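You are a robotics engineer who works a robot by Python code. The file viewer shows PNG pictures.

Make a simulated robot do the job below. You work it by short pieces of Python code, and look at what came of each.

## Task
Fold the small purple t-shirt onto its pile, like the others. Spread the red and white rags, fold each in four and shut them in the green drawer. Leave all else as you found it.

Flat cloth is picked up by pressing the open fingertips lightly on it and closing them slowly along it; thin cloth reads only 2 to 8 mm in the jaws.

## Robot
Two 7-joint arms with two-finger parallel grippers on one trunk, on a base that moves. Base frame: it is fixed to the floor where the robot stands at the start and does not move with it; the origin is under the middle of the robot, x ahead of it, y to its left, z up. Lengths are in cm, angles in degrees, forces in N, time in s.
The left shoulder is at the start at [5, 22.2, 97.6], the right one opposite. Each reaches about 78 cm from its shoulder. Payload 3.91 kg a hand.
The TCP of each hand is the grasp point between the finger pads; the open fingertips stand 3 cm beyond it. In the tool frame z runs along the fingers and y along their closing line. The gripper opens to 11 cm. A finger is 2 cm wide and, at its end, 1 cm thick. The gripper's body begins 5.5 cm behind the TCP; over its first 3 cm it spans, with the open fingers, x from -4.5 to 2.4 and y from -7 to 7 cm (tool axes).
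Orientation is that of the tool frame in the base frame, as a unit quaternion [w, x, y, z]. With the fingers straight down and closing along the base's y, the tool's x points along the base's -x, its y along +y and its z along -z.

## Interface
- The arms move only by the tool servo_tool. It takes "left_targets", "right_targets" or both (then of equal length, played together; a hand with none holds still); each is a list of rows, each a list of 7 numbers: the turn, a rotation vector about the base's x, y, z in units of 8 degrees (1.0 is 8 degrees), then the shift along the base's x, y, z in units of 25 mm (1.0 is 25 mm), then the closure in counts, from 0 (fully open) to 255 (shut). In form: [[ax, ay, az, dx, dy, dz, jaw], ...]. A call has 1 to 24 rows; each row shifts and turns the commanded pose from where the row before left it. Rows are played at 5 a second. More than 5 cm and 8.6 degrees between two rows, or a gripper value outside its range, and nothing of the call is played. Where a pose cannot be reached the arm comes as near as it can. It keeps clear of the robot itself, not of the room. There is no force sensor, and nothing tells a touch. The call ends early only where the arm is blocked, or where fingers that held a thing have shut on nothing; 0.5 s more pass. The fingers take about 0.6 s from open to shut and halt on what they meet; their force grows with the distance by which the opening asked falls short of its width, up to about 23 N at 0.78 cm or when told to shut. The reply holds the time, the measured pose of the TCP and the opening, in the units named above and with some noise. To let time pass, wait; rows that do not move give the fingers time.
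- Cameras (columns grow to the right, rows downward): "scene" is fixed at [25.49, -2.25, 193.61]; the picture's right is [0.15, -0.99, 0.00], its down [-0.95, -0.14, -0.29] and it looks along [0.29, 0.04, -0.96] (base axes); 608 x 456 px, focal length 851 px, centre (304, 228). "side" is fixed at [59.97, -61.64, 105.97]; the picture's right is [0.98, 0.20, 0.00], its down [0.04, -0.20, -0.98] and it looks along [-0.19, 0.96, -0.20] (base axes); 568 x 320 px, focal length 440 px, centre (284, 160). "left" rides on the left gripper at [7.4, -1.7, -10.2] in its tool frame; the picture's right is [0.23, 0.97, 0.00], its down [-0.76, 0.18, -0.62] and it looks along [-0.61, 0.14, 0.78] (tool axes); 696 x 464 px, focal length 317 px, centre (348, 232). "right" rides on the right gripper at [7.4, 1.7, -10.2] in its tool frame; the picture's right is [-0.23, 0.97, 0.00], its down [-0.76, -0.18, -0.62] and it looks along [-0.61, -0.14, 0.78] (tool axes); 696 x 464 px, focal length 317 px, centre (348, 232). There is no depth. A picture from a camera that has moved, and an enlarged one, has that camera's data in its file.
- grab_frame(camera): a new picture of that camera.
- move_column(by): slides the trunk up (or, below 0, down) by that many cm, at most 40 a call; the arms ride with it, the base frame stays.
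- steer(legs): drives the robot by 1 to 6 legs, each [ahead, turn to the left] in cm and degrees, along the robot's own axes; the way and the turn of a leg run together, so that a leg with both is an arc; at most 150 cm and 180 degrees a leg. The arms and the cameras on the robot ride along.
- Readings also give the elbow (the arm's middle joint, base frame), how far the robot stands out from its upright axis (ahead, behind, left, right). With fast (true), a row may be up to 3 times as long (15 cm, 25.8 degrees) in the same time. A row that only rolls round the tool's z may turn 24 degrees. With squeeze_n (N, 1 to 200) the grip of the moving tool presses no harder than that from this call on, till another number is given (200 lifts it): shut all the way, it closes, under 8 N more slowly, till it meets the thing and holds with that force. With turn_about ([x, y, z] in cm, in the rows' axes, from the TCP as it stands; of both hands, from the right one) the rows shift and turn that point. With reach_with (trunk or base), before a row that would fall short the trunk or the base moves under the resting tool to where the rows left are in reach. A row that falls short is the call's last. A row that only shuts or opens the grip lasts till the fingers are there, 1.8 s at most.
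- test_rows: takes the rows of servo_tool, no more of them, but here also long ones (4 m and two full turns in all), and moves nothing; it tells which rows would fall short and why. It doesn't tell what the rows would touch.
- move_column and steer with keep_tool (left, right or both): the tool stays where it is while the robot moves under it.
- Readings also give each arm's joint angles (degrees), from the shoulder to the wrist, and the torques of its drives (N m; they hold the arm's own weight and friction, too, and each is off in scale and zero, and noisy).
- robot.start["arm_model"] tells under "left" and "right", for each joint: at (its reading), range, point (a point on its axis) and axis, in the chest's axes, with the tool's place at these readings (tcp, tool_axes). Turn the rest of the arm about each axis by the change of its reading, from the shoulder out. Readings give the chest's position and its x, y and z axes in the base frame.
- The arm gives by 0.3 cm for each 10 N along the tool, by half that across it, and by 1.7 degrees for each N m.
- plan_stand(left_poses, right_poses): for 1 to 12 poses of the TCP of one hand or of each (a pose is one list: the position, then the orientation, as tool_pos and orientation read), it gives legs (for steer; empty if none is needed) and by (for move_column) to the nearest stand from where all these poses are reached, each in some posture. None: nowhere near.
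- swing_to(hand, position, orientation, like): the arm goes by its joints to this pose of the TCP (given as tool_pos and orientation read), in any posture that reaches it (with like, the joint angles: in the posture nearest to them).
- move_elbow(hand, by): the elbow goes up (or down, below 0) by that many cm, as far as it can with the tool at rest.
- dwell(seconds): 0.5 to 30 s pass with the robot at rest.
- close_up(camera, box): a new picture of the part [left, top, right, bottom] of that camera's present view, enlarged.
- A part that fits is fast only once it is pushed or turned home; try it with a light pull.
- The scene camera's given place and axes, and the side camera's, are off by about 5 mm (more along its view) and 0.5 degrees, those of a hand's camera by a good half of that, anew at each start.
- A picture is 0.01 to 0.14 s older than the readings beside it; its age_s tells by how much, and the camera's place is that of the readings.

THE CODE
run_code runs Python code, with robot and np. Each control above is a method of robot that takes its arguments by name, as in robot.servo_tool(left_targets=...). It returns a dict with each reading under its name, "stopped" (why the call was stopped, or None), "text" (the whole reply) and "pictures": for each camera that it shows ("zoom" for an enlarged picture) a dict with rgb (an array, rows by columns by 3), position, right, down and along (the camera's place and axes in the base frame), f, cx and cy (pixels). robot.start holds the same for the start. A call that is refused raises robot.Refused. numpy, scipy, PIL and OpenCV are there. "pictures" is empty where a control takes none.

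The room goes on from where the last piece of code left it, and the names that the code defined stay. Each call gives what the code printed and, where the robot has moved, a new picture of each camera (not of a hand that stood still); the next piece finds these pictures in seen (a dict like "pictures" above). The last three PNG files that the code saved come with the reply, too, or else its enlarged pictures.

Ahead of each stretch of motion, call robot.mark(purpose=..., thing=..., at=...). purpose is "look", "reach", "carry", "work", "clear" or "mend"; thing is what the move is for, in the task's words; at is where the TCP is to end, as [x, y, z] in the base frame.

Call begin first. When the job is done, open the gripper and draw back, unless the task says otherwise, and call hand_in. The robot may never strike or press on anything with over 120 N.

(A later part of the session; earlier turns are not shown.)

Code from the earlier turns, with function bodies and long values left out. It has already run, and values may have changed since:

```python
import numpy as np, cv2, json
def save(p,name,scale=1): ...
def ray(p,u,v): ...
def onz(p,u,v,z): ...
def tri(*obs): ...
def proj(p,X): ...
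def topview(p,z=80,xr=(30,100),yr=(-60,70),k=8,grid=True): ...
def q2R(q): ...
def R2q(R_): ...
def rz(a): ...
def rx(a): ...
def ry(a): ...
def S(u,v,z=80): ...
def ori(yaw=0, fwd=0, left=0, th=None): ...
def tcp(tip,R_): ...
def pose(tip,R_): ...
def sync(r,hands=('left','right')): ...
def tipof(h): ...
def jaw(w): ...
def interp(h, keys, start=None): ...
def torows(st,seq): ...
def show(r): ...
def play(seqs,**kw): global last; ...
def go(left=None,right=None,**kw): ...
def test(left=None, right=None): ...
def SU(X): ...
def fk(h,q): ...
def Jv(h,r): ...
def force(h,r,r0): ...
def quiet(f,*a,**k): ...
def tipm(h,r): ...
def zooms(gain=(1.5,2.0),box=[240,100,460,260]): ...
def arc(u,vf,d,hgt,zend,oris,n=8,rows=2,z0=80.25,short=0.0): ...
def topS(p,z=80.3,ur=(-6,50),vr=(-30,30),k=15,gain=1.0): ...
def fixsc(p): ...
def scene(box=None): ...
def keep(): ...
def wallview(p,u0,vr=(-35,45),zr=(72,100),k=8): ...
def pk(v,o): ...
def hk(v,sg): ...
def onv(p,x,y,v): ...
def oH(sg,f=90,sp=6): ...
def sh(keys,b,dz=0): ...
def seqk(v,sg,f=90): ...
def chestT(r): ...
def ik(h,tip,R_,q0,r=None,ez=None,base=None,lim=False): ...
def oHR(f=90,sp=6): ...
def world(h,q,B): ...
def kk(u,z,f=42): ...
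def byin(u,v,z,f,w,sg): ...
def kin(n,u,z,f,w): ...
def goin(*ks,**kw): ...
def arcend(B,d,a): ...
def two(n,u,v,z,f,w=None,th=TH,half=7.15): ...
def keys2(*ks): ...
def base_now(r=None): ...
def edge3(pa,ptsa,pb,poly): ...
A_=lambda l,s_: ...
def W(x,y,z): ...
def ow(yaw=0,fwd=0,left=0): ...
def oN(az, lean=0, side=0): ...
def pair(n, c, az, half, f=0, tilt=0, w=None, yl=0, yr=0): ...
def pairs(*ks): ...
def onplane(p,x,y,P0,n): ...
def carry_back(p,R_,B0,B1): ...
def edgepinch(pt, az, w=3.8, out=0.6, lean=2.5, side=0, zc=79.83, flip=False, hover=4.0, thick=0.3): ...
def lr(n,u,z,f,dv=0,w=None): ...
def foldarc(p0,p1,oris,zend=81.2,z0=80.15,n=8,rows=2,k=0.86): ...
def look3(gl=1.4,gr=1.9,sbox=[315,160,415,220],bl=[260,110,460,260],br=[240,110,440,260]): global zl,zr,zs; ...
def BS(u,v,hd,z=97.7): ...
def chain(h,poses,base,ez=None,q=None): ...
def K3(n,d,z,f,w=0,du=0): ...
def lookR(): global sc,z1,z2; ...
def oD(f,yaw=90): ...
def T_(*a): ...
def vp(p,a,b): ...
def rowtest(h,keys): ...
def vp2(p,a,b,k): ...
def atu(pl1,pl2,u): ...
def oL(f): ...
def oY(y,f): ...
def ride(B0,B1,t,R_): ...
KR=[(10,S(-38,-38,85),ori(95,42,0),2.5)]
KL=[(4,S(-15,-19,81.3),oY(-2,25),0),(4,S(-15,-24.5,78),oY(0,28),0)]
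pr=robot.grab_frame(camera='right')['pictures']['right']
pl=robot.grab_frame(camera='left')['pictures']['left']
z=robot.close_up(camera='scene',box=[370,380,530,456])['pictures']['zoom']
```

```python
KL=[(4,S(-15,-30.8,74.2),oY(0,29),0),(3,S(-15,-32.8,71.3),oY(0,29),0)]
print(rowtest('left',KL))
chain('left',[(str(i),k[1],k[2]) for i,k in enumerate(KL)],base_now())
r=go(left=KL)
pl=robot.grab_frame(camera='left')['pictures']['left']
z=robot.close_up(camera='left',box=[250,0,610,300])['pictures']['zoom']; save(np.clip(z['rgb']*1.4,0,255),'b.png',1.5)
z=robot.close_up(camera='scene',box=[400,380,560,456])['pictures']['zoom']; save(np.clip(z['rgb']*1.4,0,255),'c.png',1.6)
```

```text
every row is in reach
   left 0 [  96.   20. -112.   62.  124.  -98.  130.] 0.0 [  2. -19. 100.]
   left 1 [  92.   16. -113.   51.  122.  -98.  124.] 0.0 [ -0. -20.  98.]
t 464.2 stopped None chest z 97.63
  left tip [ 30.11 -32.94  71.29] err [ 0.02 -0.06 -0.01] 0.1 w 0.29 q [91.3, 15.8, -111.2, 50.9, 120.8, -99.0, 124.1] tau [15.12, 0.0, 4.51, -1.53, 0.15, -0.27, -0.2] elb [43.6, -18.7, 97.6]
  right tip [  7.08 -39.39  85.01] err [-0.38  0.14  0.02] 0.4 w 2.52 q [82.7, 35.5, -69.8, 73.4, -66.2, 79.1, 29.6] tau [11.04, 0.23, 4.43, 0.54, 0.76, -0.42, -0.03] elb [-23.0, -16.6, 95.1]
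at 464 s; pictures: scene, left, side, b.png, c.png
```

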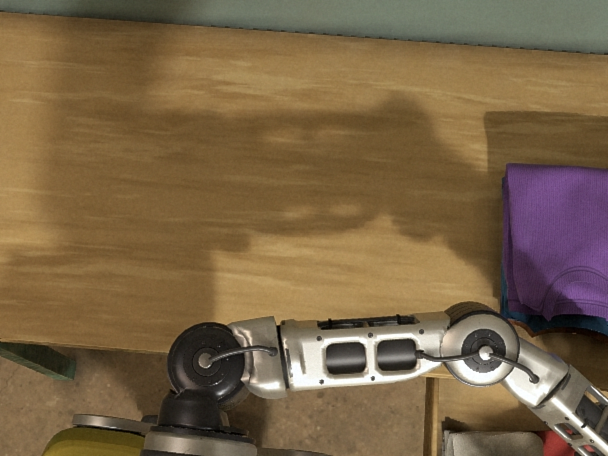

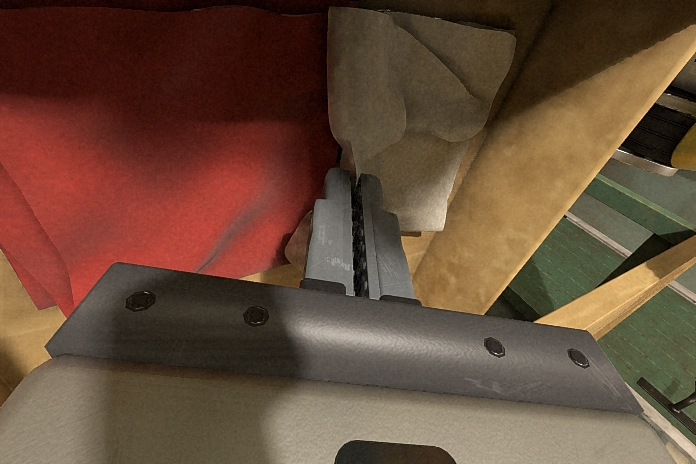

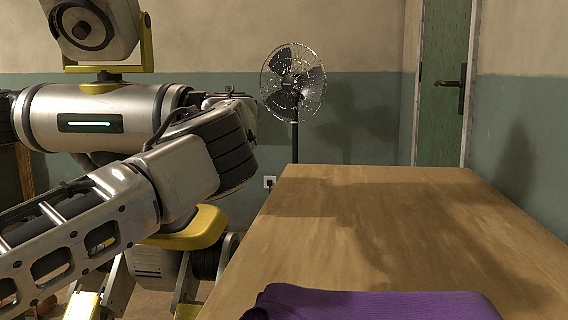

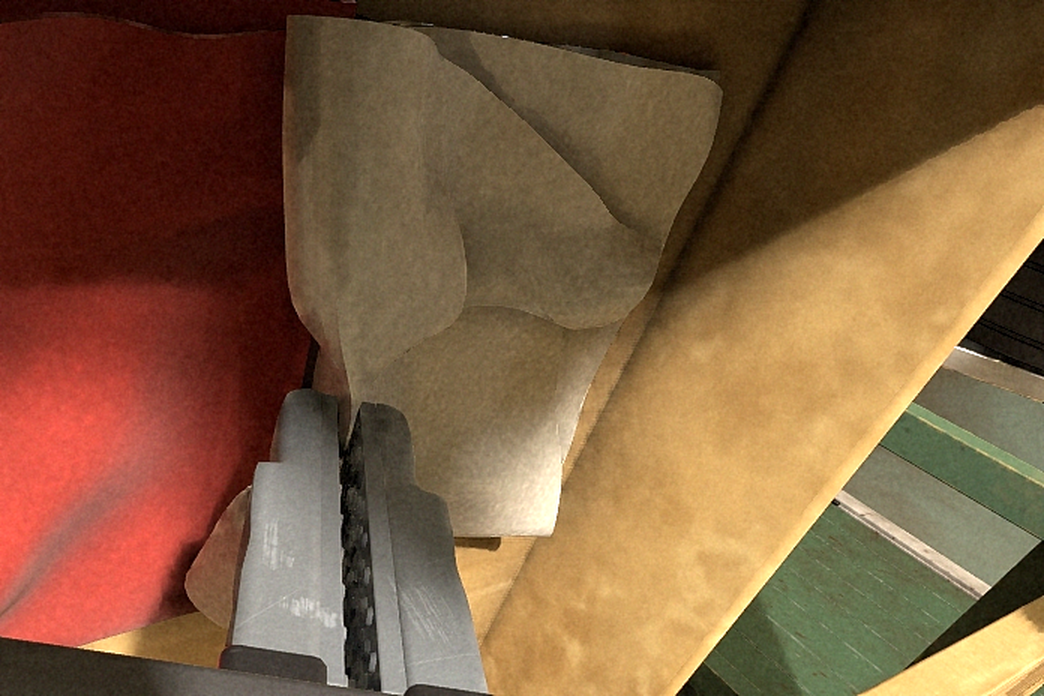

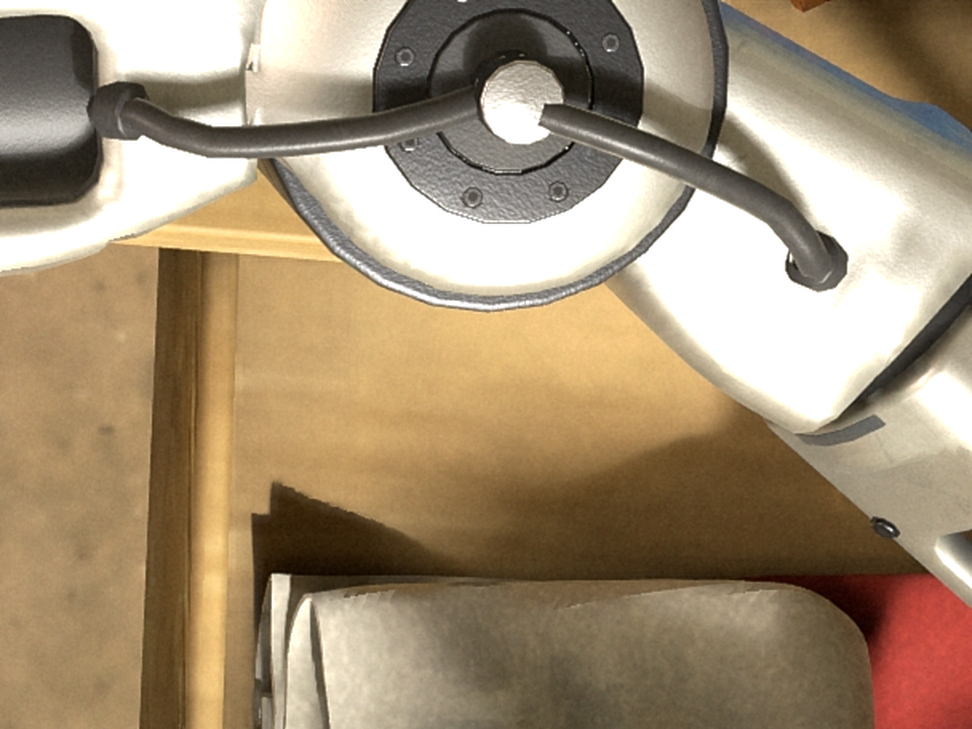

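```python
z=robot.close_up(camera='left',box=[310,0,550,250])['pictures']['zoom']
im=z['rgb'].astype(float)
g=cv2.createCLAHE(3.0,(4,4)).apply(cv2.cvtColor(z['rgb'],cv2.COLOR_RGB2GRAY))
save(np.dstack([g]*3),'a.png',1.9)
save(topS(z,68.8,(-27,-3),(-38,-14),36,1.9),'b.png')
print(np.round(SU(z['position']),1))
```

```text
[-22.5 -40.8  82. ]
at 464 s; pictures: a.png, b.png
```

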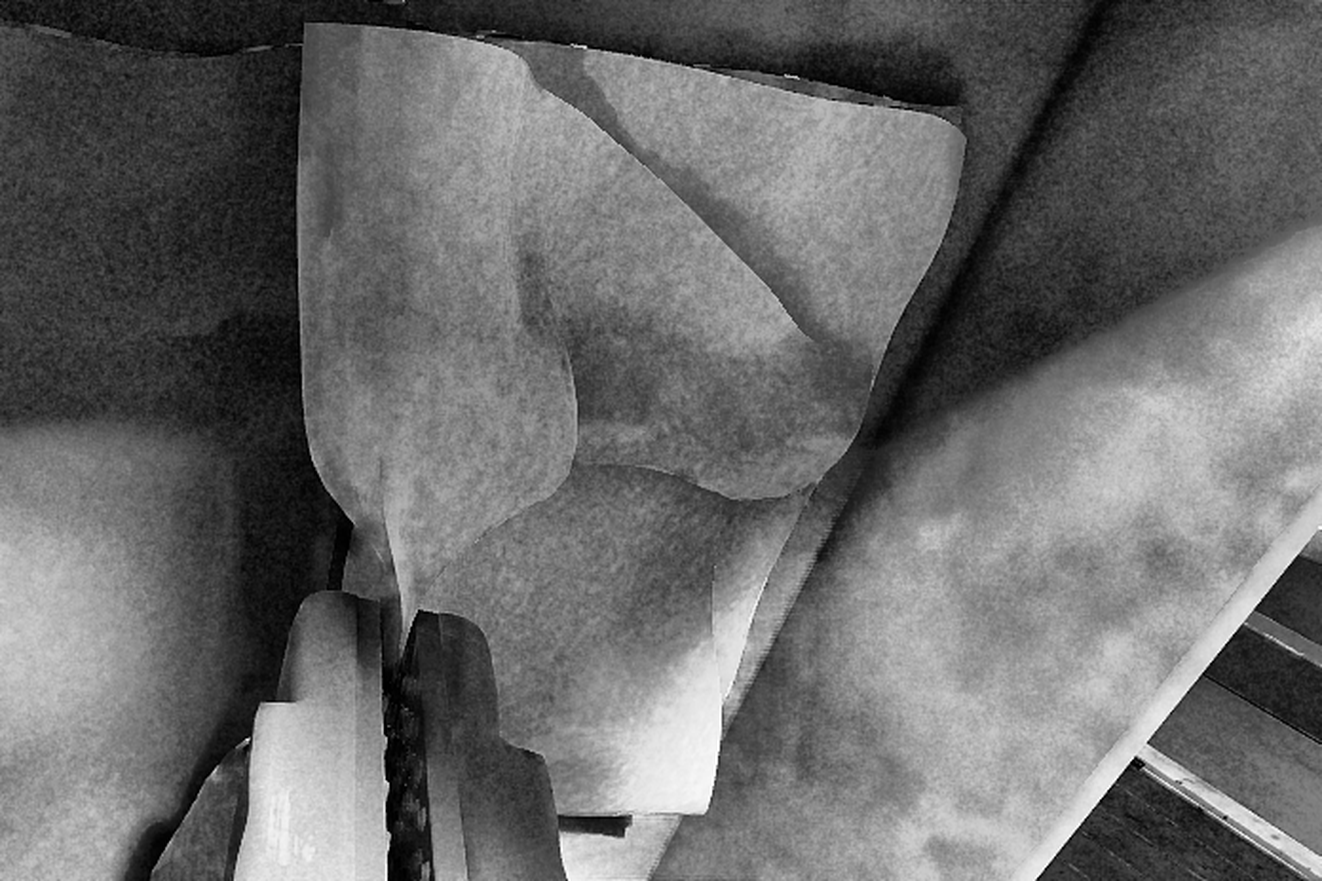

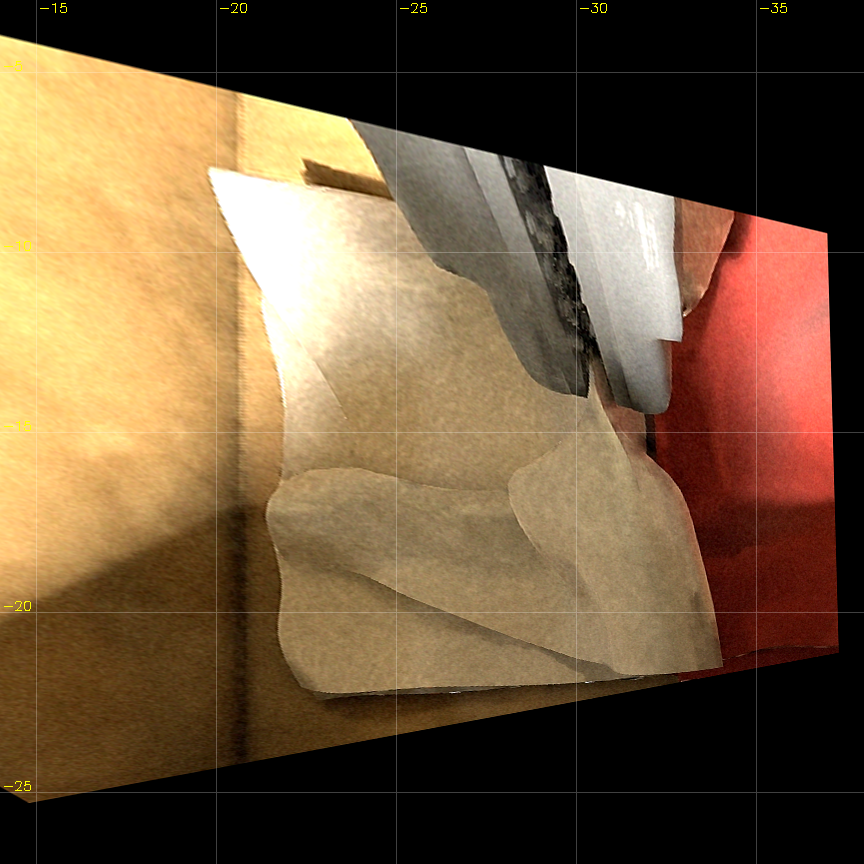

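```python
KL=[(4,S(-15,-32.7,71.4),oY(0,29),2.6),(1,None,None,None),(4,S(-15,-35.3,74.0),oY(0,23),2.6),(5,S(-17,-29,81),ori(0,0,6),2.6)]
print(rowtest('left',KL))
chain('left',[(str(i),k[1],k[2]) for i,k in enumerate(KL) if k[1] is not None],base_now())
robot.mark(purpose="clear",thing="white rag",at=[float(x) for x in tcp(KL[-1][1],KL[-1][2])])
r=go(left=KL)
pl=robot.grab_frame(camera='left')['pictures']['left']
z=robot.close_up(camera='left',box=[150,0,570,320])['pictures']['zoom']; save(np.clip(z['rgb']*1.4,0,255),'a.png',1.6)
save(topS(z,68.5,(-28,-2),(-42,-14),34,1.6),'b.png')
z=robot.close_up(camera='scene',box=[420,380,608,456])['pictures']['zoom']; save(np.clip(z['rgb']*1.4,0,255),'c.png',1.8)
```

```text
every row is in reach
   left 0 [  92.   16. -111.   52.  121.  -99.  124.] 0.0 [ -0. -20.  98.]
   left 2 [  95.   16. -111.   51.  119.  -97.  124.] 0.0 [ -0. -20. 100.]
   left 3 [ 110.   31. -107.   94.  112.  -86.  150.] 0.0 [  7. -15. 106.]
t 467.9 stopped None chest z 97.51
  left tip [ 27.83 -29.24  81.05] err [-0.02 -0.03  0.05] 0.2 w 2.62 q [113.0, 30.4, -111.3, 93.9, 114.4, -83.1, 149.3] tau [12.69, -0.59, 5.96, -1.77, 0.04, 0.02, -0.22] elb [50.6, -14.2, 107.2]
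  right tip [  7.08 -39.41  84.99] err [-0.38  0.12  0.  ] 0.4 w 2.52 q [82.7, 35.5, -69.6, 73.3, -66.3, 79.3, 29.7] tau [11.56, 0.24, 4.37, 0.8, 0.66, -0.45, 0.0] elb [-23.0, -16.7, 95.0]
at 468 s; pictures: scene, left, side, a.png, b.png, c.png
```

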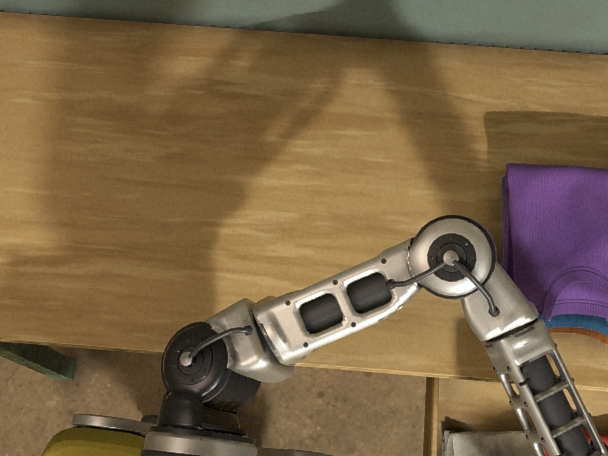

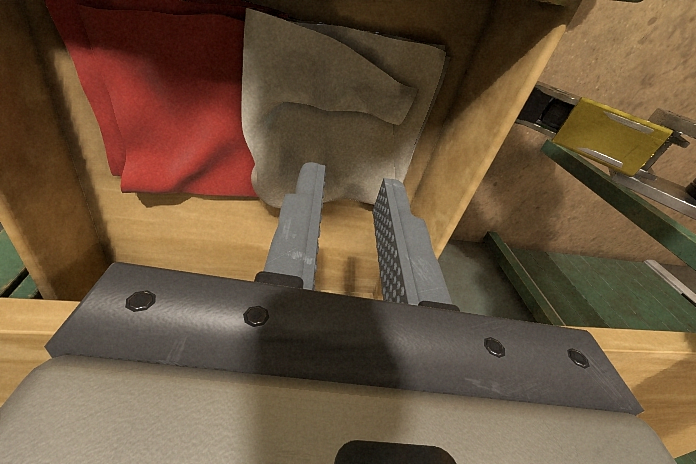

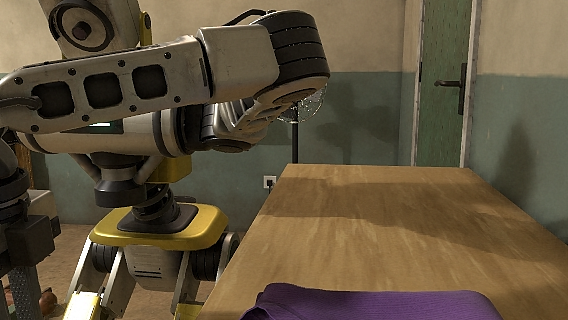

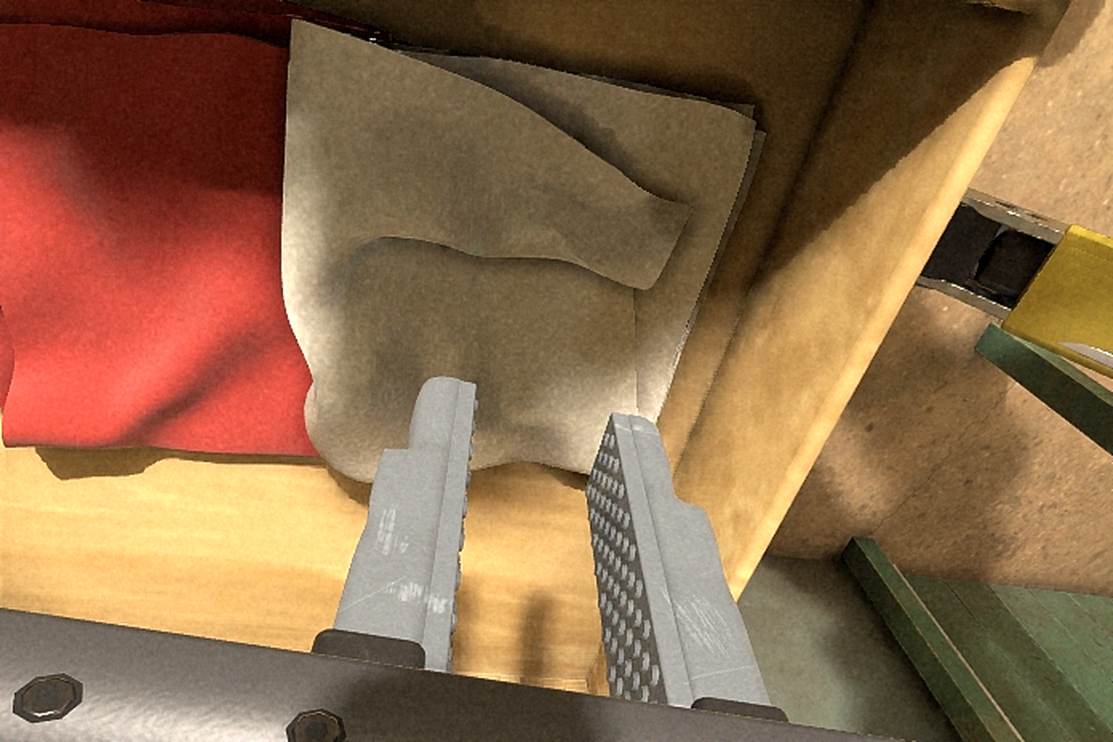

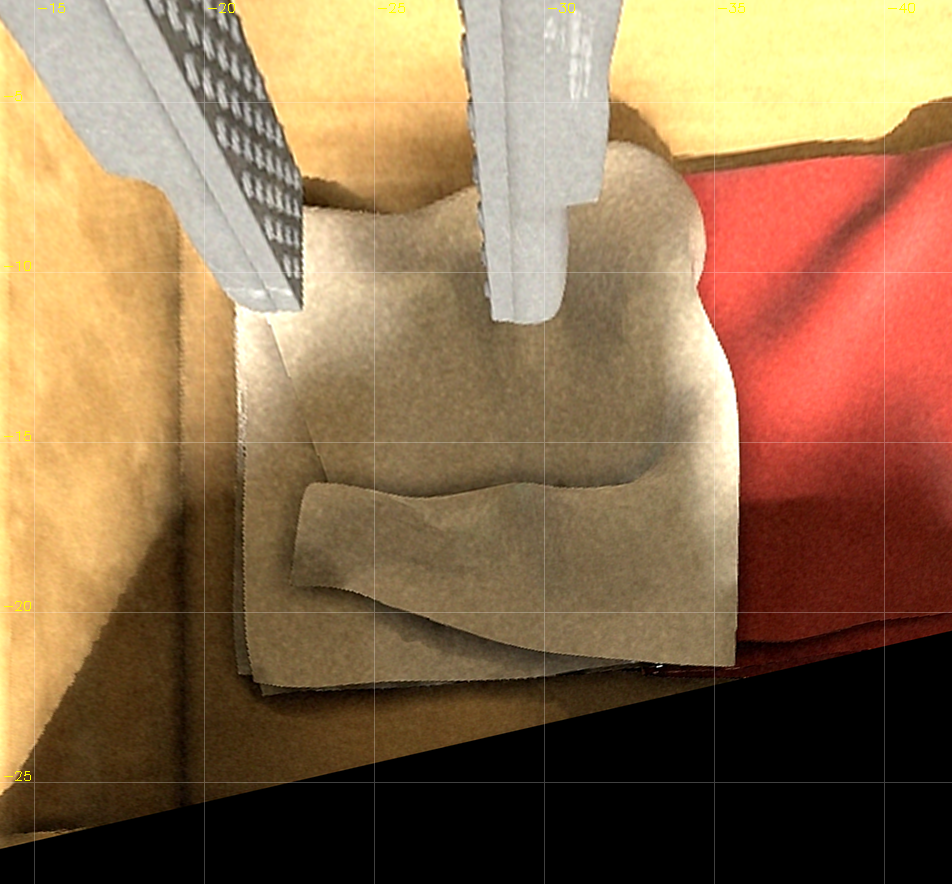

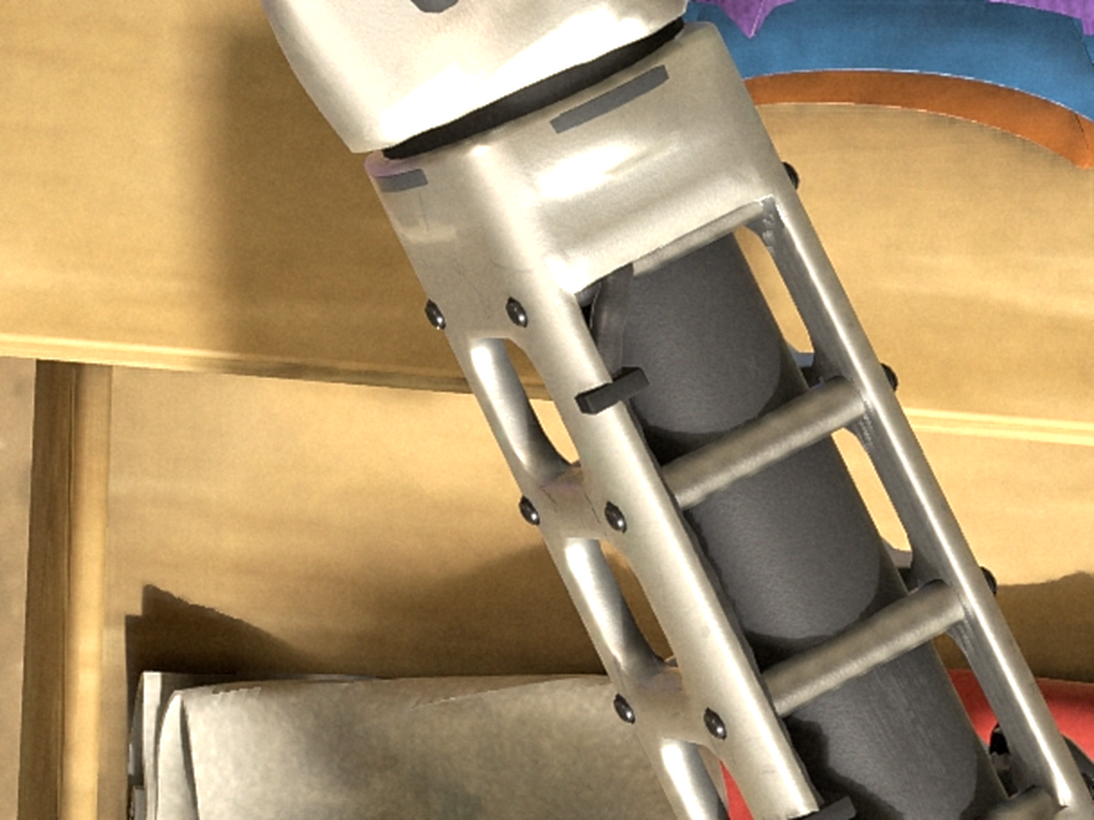

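```python
Rp=ori(-90,0,0)
KL=[(13,S(-16.5,-24.3,73),Rp,3.8)]
print(rowtest('left',KL))
chain('left',[('h',KL[0][1],Rp),('d',S(-16.5,-24.3,68.1),Rp),('e',S(-18,-24.3,68.1),Rp)],base_now())
robot.mark(purpose="mend",thing="white rag",at=[float(x) for x in tcp(S(-16.5,-24.3,68.2),Rp)])
r=go(left=KL)
pl2=robot.grab_frame(camera='left')['pictures']['left']
z=robot.close_up(camera='left',box=[170,0,560,300])['pictures']['zoom']; save(np.clip(z['rgb']*1.6,0,255),'a.png',1.7)
save(topS(z,68.5,(-28,-2),(-42,-14),34,1.6),'b.png')
```

```text
every row is in reach
   left h [ 106.   37. -114.  113.   97.  -72.   74.] 0.0 [  9. -15. 103.]
   left d [ 100.   35. -117.  111.   91.  -67.   76.] 0.0 [  9. -16. 101.]
   left e [ 100.   32. -116.  110.   91.  -67.   77.] 0.0 [  8. -16. 101.]
t 470.9 stopped None chest z 97.64
  left tip [ 28.06 -24.52  73.02] err [ 0.   -0.03  0.02] 0.1 w 3.82 q [103.6, 37.1, -111.3, 112.5, 95.3, -74.1, 74.8] tau [11.7, -0.53, 5.81, -0.35, -0.18, 0.06, -0.2] elb [53.6, -13.6, 102.8]
  right tip [  7.09 -39.39  85.02] err [-0.37  0.14  0.03] 0.4 w 2.52 q [82.6, 35.5, -69.7, 73.4, -66.3, 79.1, 29.7] tau [10.77, 0.4, 4.33, 0.89, 0.67, -0.49, -0.05] elb [-23.0, -16.7, 95.1]
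at 471 s; pictures: scene, left, side, a.png, b.png
```

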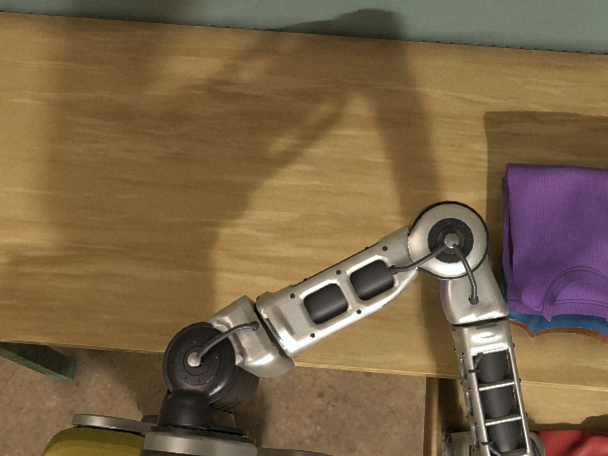

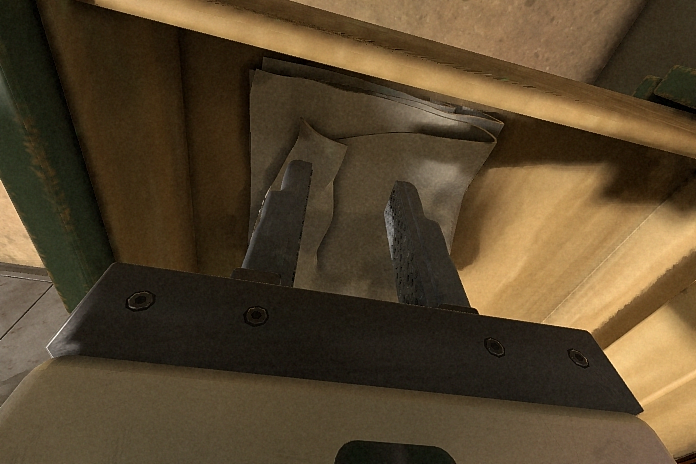

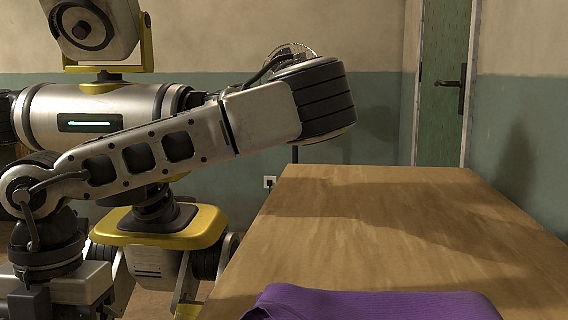

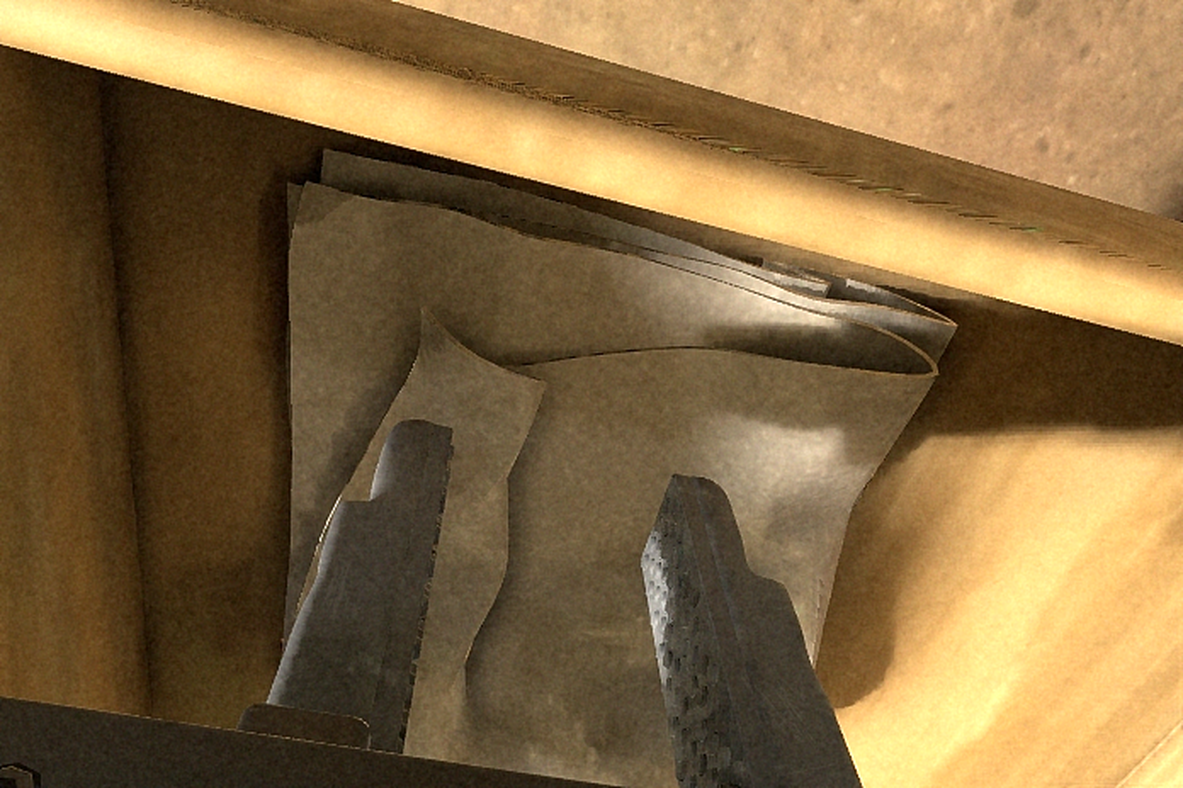

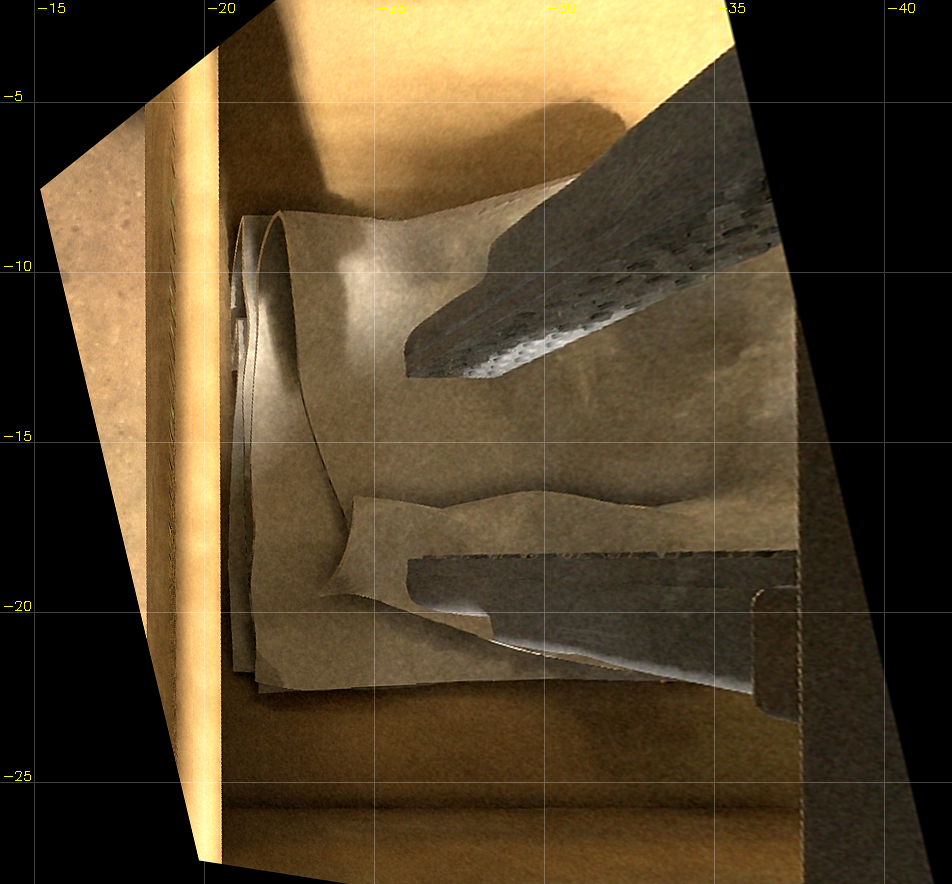

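```python
r0=r
KL=[(3,S(-16.5,-25.0,69.4),Rp,4.0),(3,S(-16.5,-25.0,68.25),Rp,4.0),(1,None,None,None)]
r=go(left=KL)
try: print(force('left',r,r0))
except Exception as e: print(e)
z=robot.close_up(camera='left',box=[170,0,560,300])['pictures']['zoom']; save(np.clip(z['rgb']*1.8,0,255),'a.png',1.7)
```

```text
t 472.4 stopped None chest z 97.63
  left tip [ 28.06 -25.21  68.32] err [-0.05 -0.02  0.07] 0.2 w 4.1 q [97.7, 35.4, -113.6, 109.3, 89.7, -70.0, 74.7] tau [11.6, 0.29, 5.58, 0.21, -0.24, 0.19, -0.15] elb [52.9, -14.5, 100.2]
  right tip [  7.07 -39.4   85.01] err [-0.39  0.13  0.02] 0.4 w 2.52 q [82.6, 35.5, -69.7, 73.4, -66.3, 79.1, 29.7] tau [11.09, 0.18, 4.35, 0.57, 0.74, -0.4, -0.03] elb [-23.0, -16.6, 95.1]
[0.01225132 0.14347595 0.57037613]
at 473 s; pictures: scene, left, side, a.png
```

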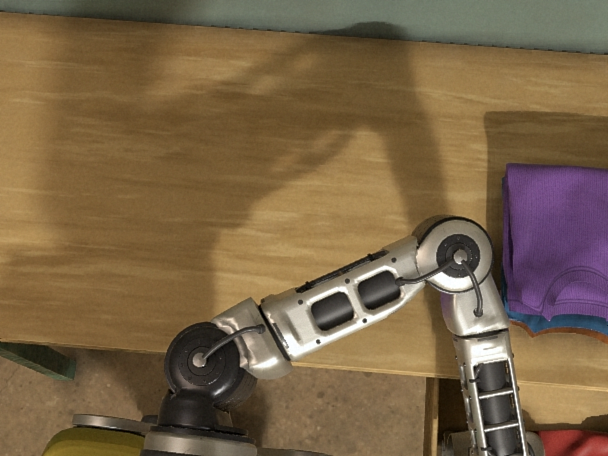

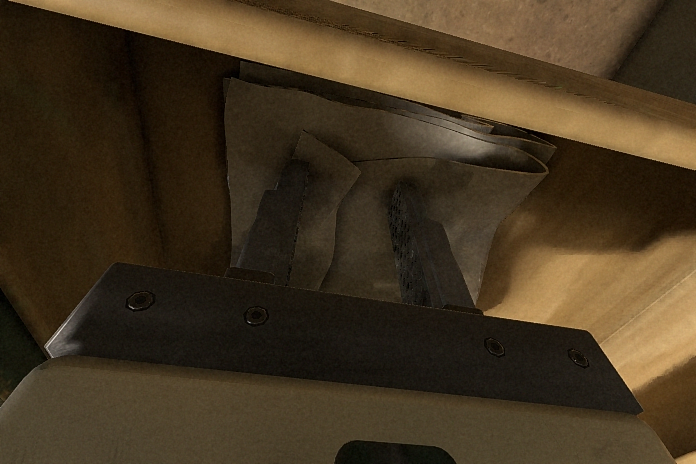

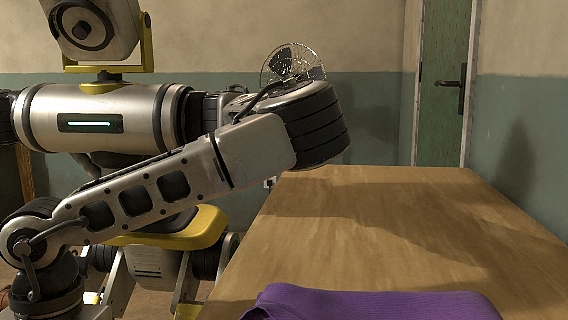

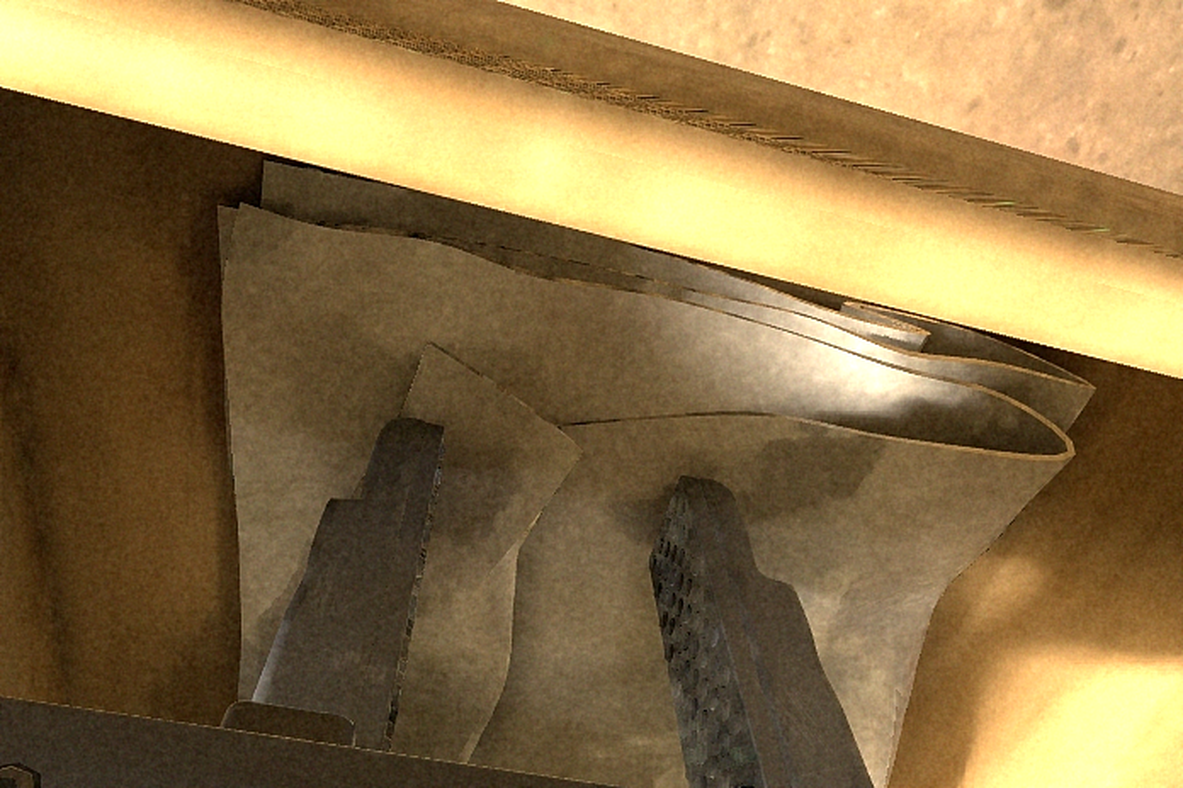

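```python
KL=[(1,S(-16.5,-25.0,68.15),Rp,4.1),(7,S(-17.85,-25.0,68.12),Rp,6.8),(1,None,None,None)]
robot.mark(purpose="mend",thing="white rag",at=[float(x) for x in tcp(KL[1][1],Rp)])
r=go(left=KL)
print(force('left',r,r0))
z=robot.close_up(camera='left',box=[170,0,560,300])['pictures']['zoom']; save(np.clip(z['rgb']*1.8,0,255),'a.png',1.7)
save(topS(z,68.5,(-28,-2),(-42,-14),34,1.8),'b.png')
```

```text
t 474.4 stopped None chest z 97.63
  left tip [ 26.74 -25.29  68.18] err [-0.02 -0.02  0.06] 0.2 w 6.77 q [97.0, 33.0, -113.0, 108.2, 89.7, -70.1, 76.1] tau [11.87, 0.6, 6.03, -0.44, -0.14, 0.16, -0.19] elb [51.9, -15.2, 100.0]
  right tip [  7.08 -39.4   85.01] err [-0.38  0.13  0.02] 0.4 w 2.52 q [82.6, 35.5, -69.7, 73.4, -66.3, 79.1, 29.7] tau [11.05, 0.31, 4.3, 0.42, 0.73, -0.42, 0.0] elb [-23.0, -16.7, 95.1]
[-0.21882743  0.1898519  -0.60602342]
at 474 s; pictures: scene, left, side, a.png, b.png
```

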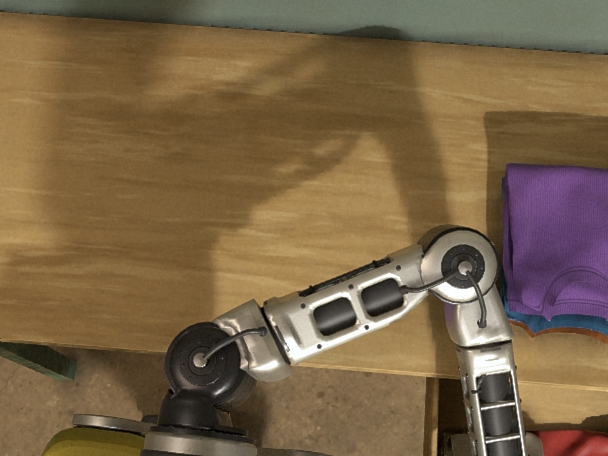

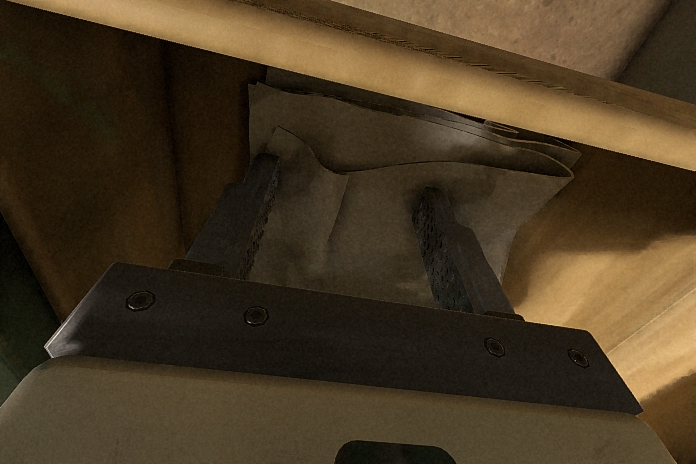

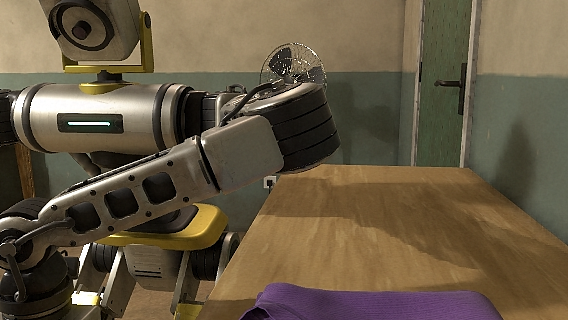

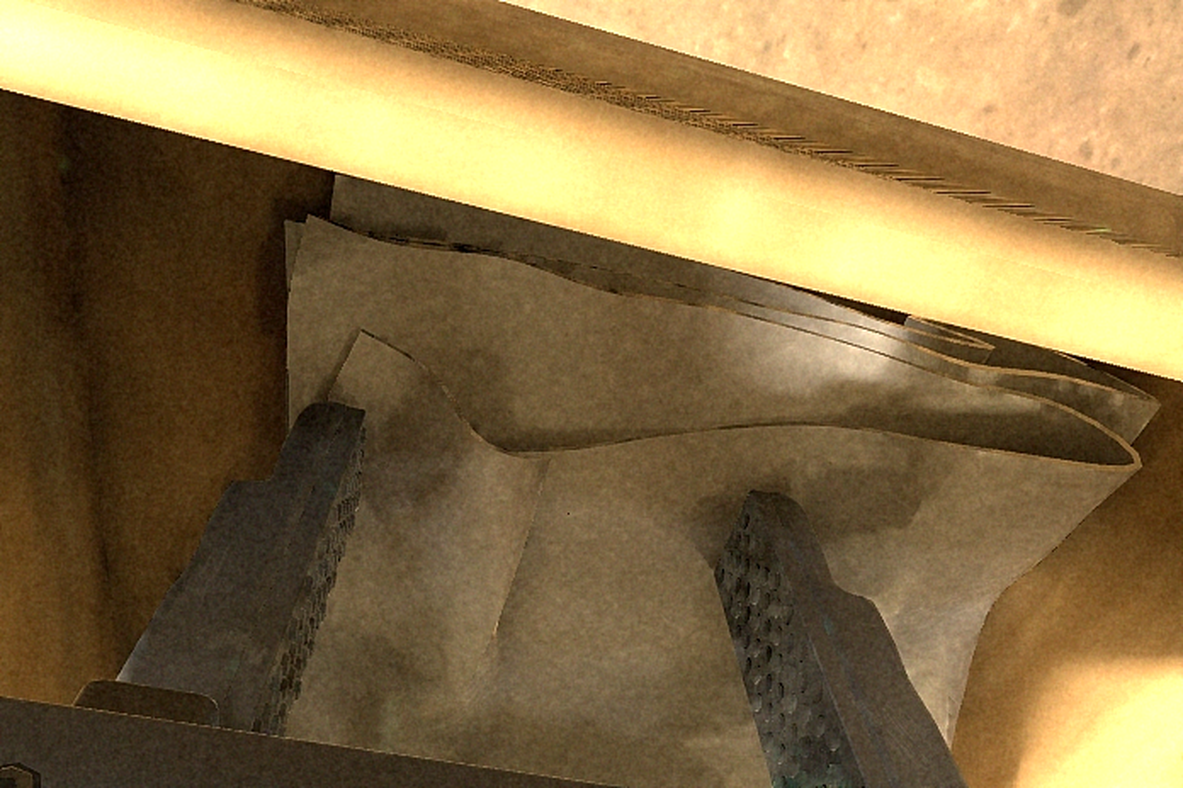

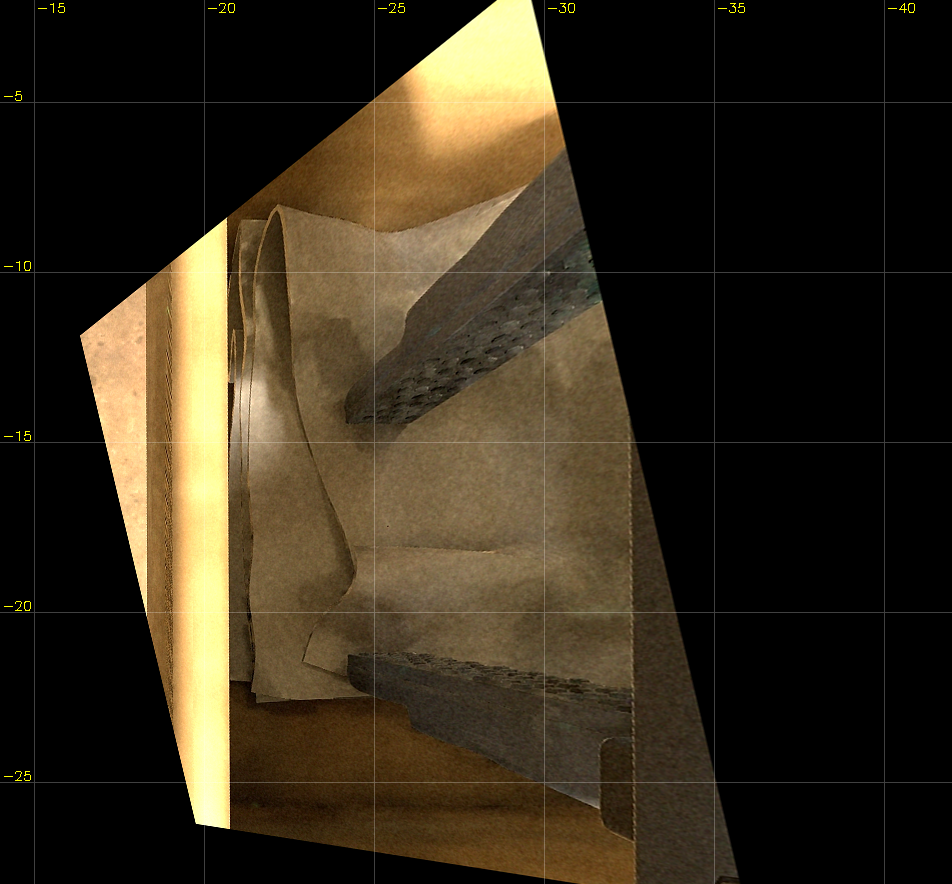

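```python
KL=[(4,S(-18.35,-25.0,68.08),Rp,7.8),(1,None,None,None)]
r=go(left=KL)
z=robot.close_up(camera='left',box=[170,0,560,300])['pictures']['zoom']; save(np.clip(z['rgb']*1.8,0,255),'c.png',1.4)
KL=[(2,S(-18.35,-25.0,70.0),Rp,7.8),(5,S(-16,-25.0,81),ori(-84,0,0),7.8)]
robot.mark(purpose="clear",thing="white rag",at=[float(x) for x in tcp(KL[-1][1],KL[-1][2])])
r=go(left=KL)
z=robot.close_up(camera='left',box=[170,0,560,300])['pictures']['zoom']; save(np.clip(z['rgb']*1.6,0,255),'a.png',1.7)
save(topS(z,68.5,(-28,-2),(-50,-14),30,1.6),'b.png')
```

```text
t 476.0 stopped None chest z 97.63
  left tip [ 26.24 -25.34  68.14] err [-0.03 -0.04  0.06] 0.2 w 7.56 q [96.8, 32.2, -112.7, 107.7, 89.8, -70.1, 76.5] tau [11.86, 0.82, 5.36, 0.19, -0.13, 0.06, -0.17] elb [51.5, -15.4, 100.0]
  right tip [  7.08 -39.4   85.01] err [-0.38  0.13  0.02] 0.4 w 2.52 q [82.6, 35.5, -69.7, 73.4, -66.3, 79.1, 29.7] tau [11.2, 0.25, 4.16, 0.55, 0.74, -0.4, 0.0] elb [-23.0, -16.6, 95.1]
t 477.9 stopped None chest z 97.54
  left tip [ 28.56 -25.13  81.06] err [-0.03  0.04  0.06] 0.2 w 7.87 q [112.0, 38.8, -105.7, 110.7, 105.4, -82.5, 76.6] tau [10.64, -1.1, 5.5, -1.81, -0.13, 0.07, -0.18] elb [54.3, -12.1, 106.2]
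  right tip [  7.09 -39.41  84.99] err [-0.37  0.12  0.  ] 0.4 w 2.52 q [82.7, 35.5, -69.6, 73.3, -66.3, 79.2, 29.7] tau [10.89, 0.54, 4.43, 0.75, 0.7, -0.41, -0.01] elb [-23.0, -16.7, 95.0]
at 478 s; pictures: scene, left, side, c.png, a.png, b.png
```

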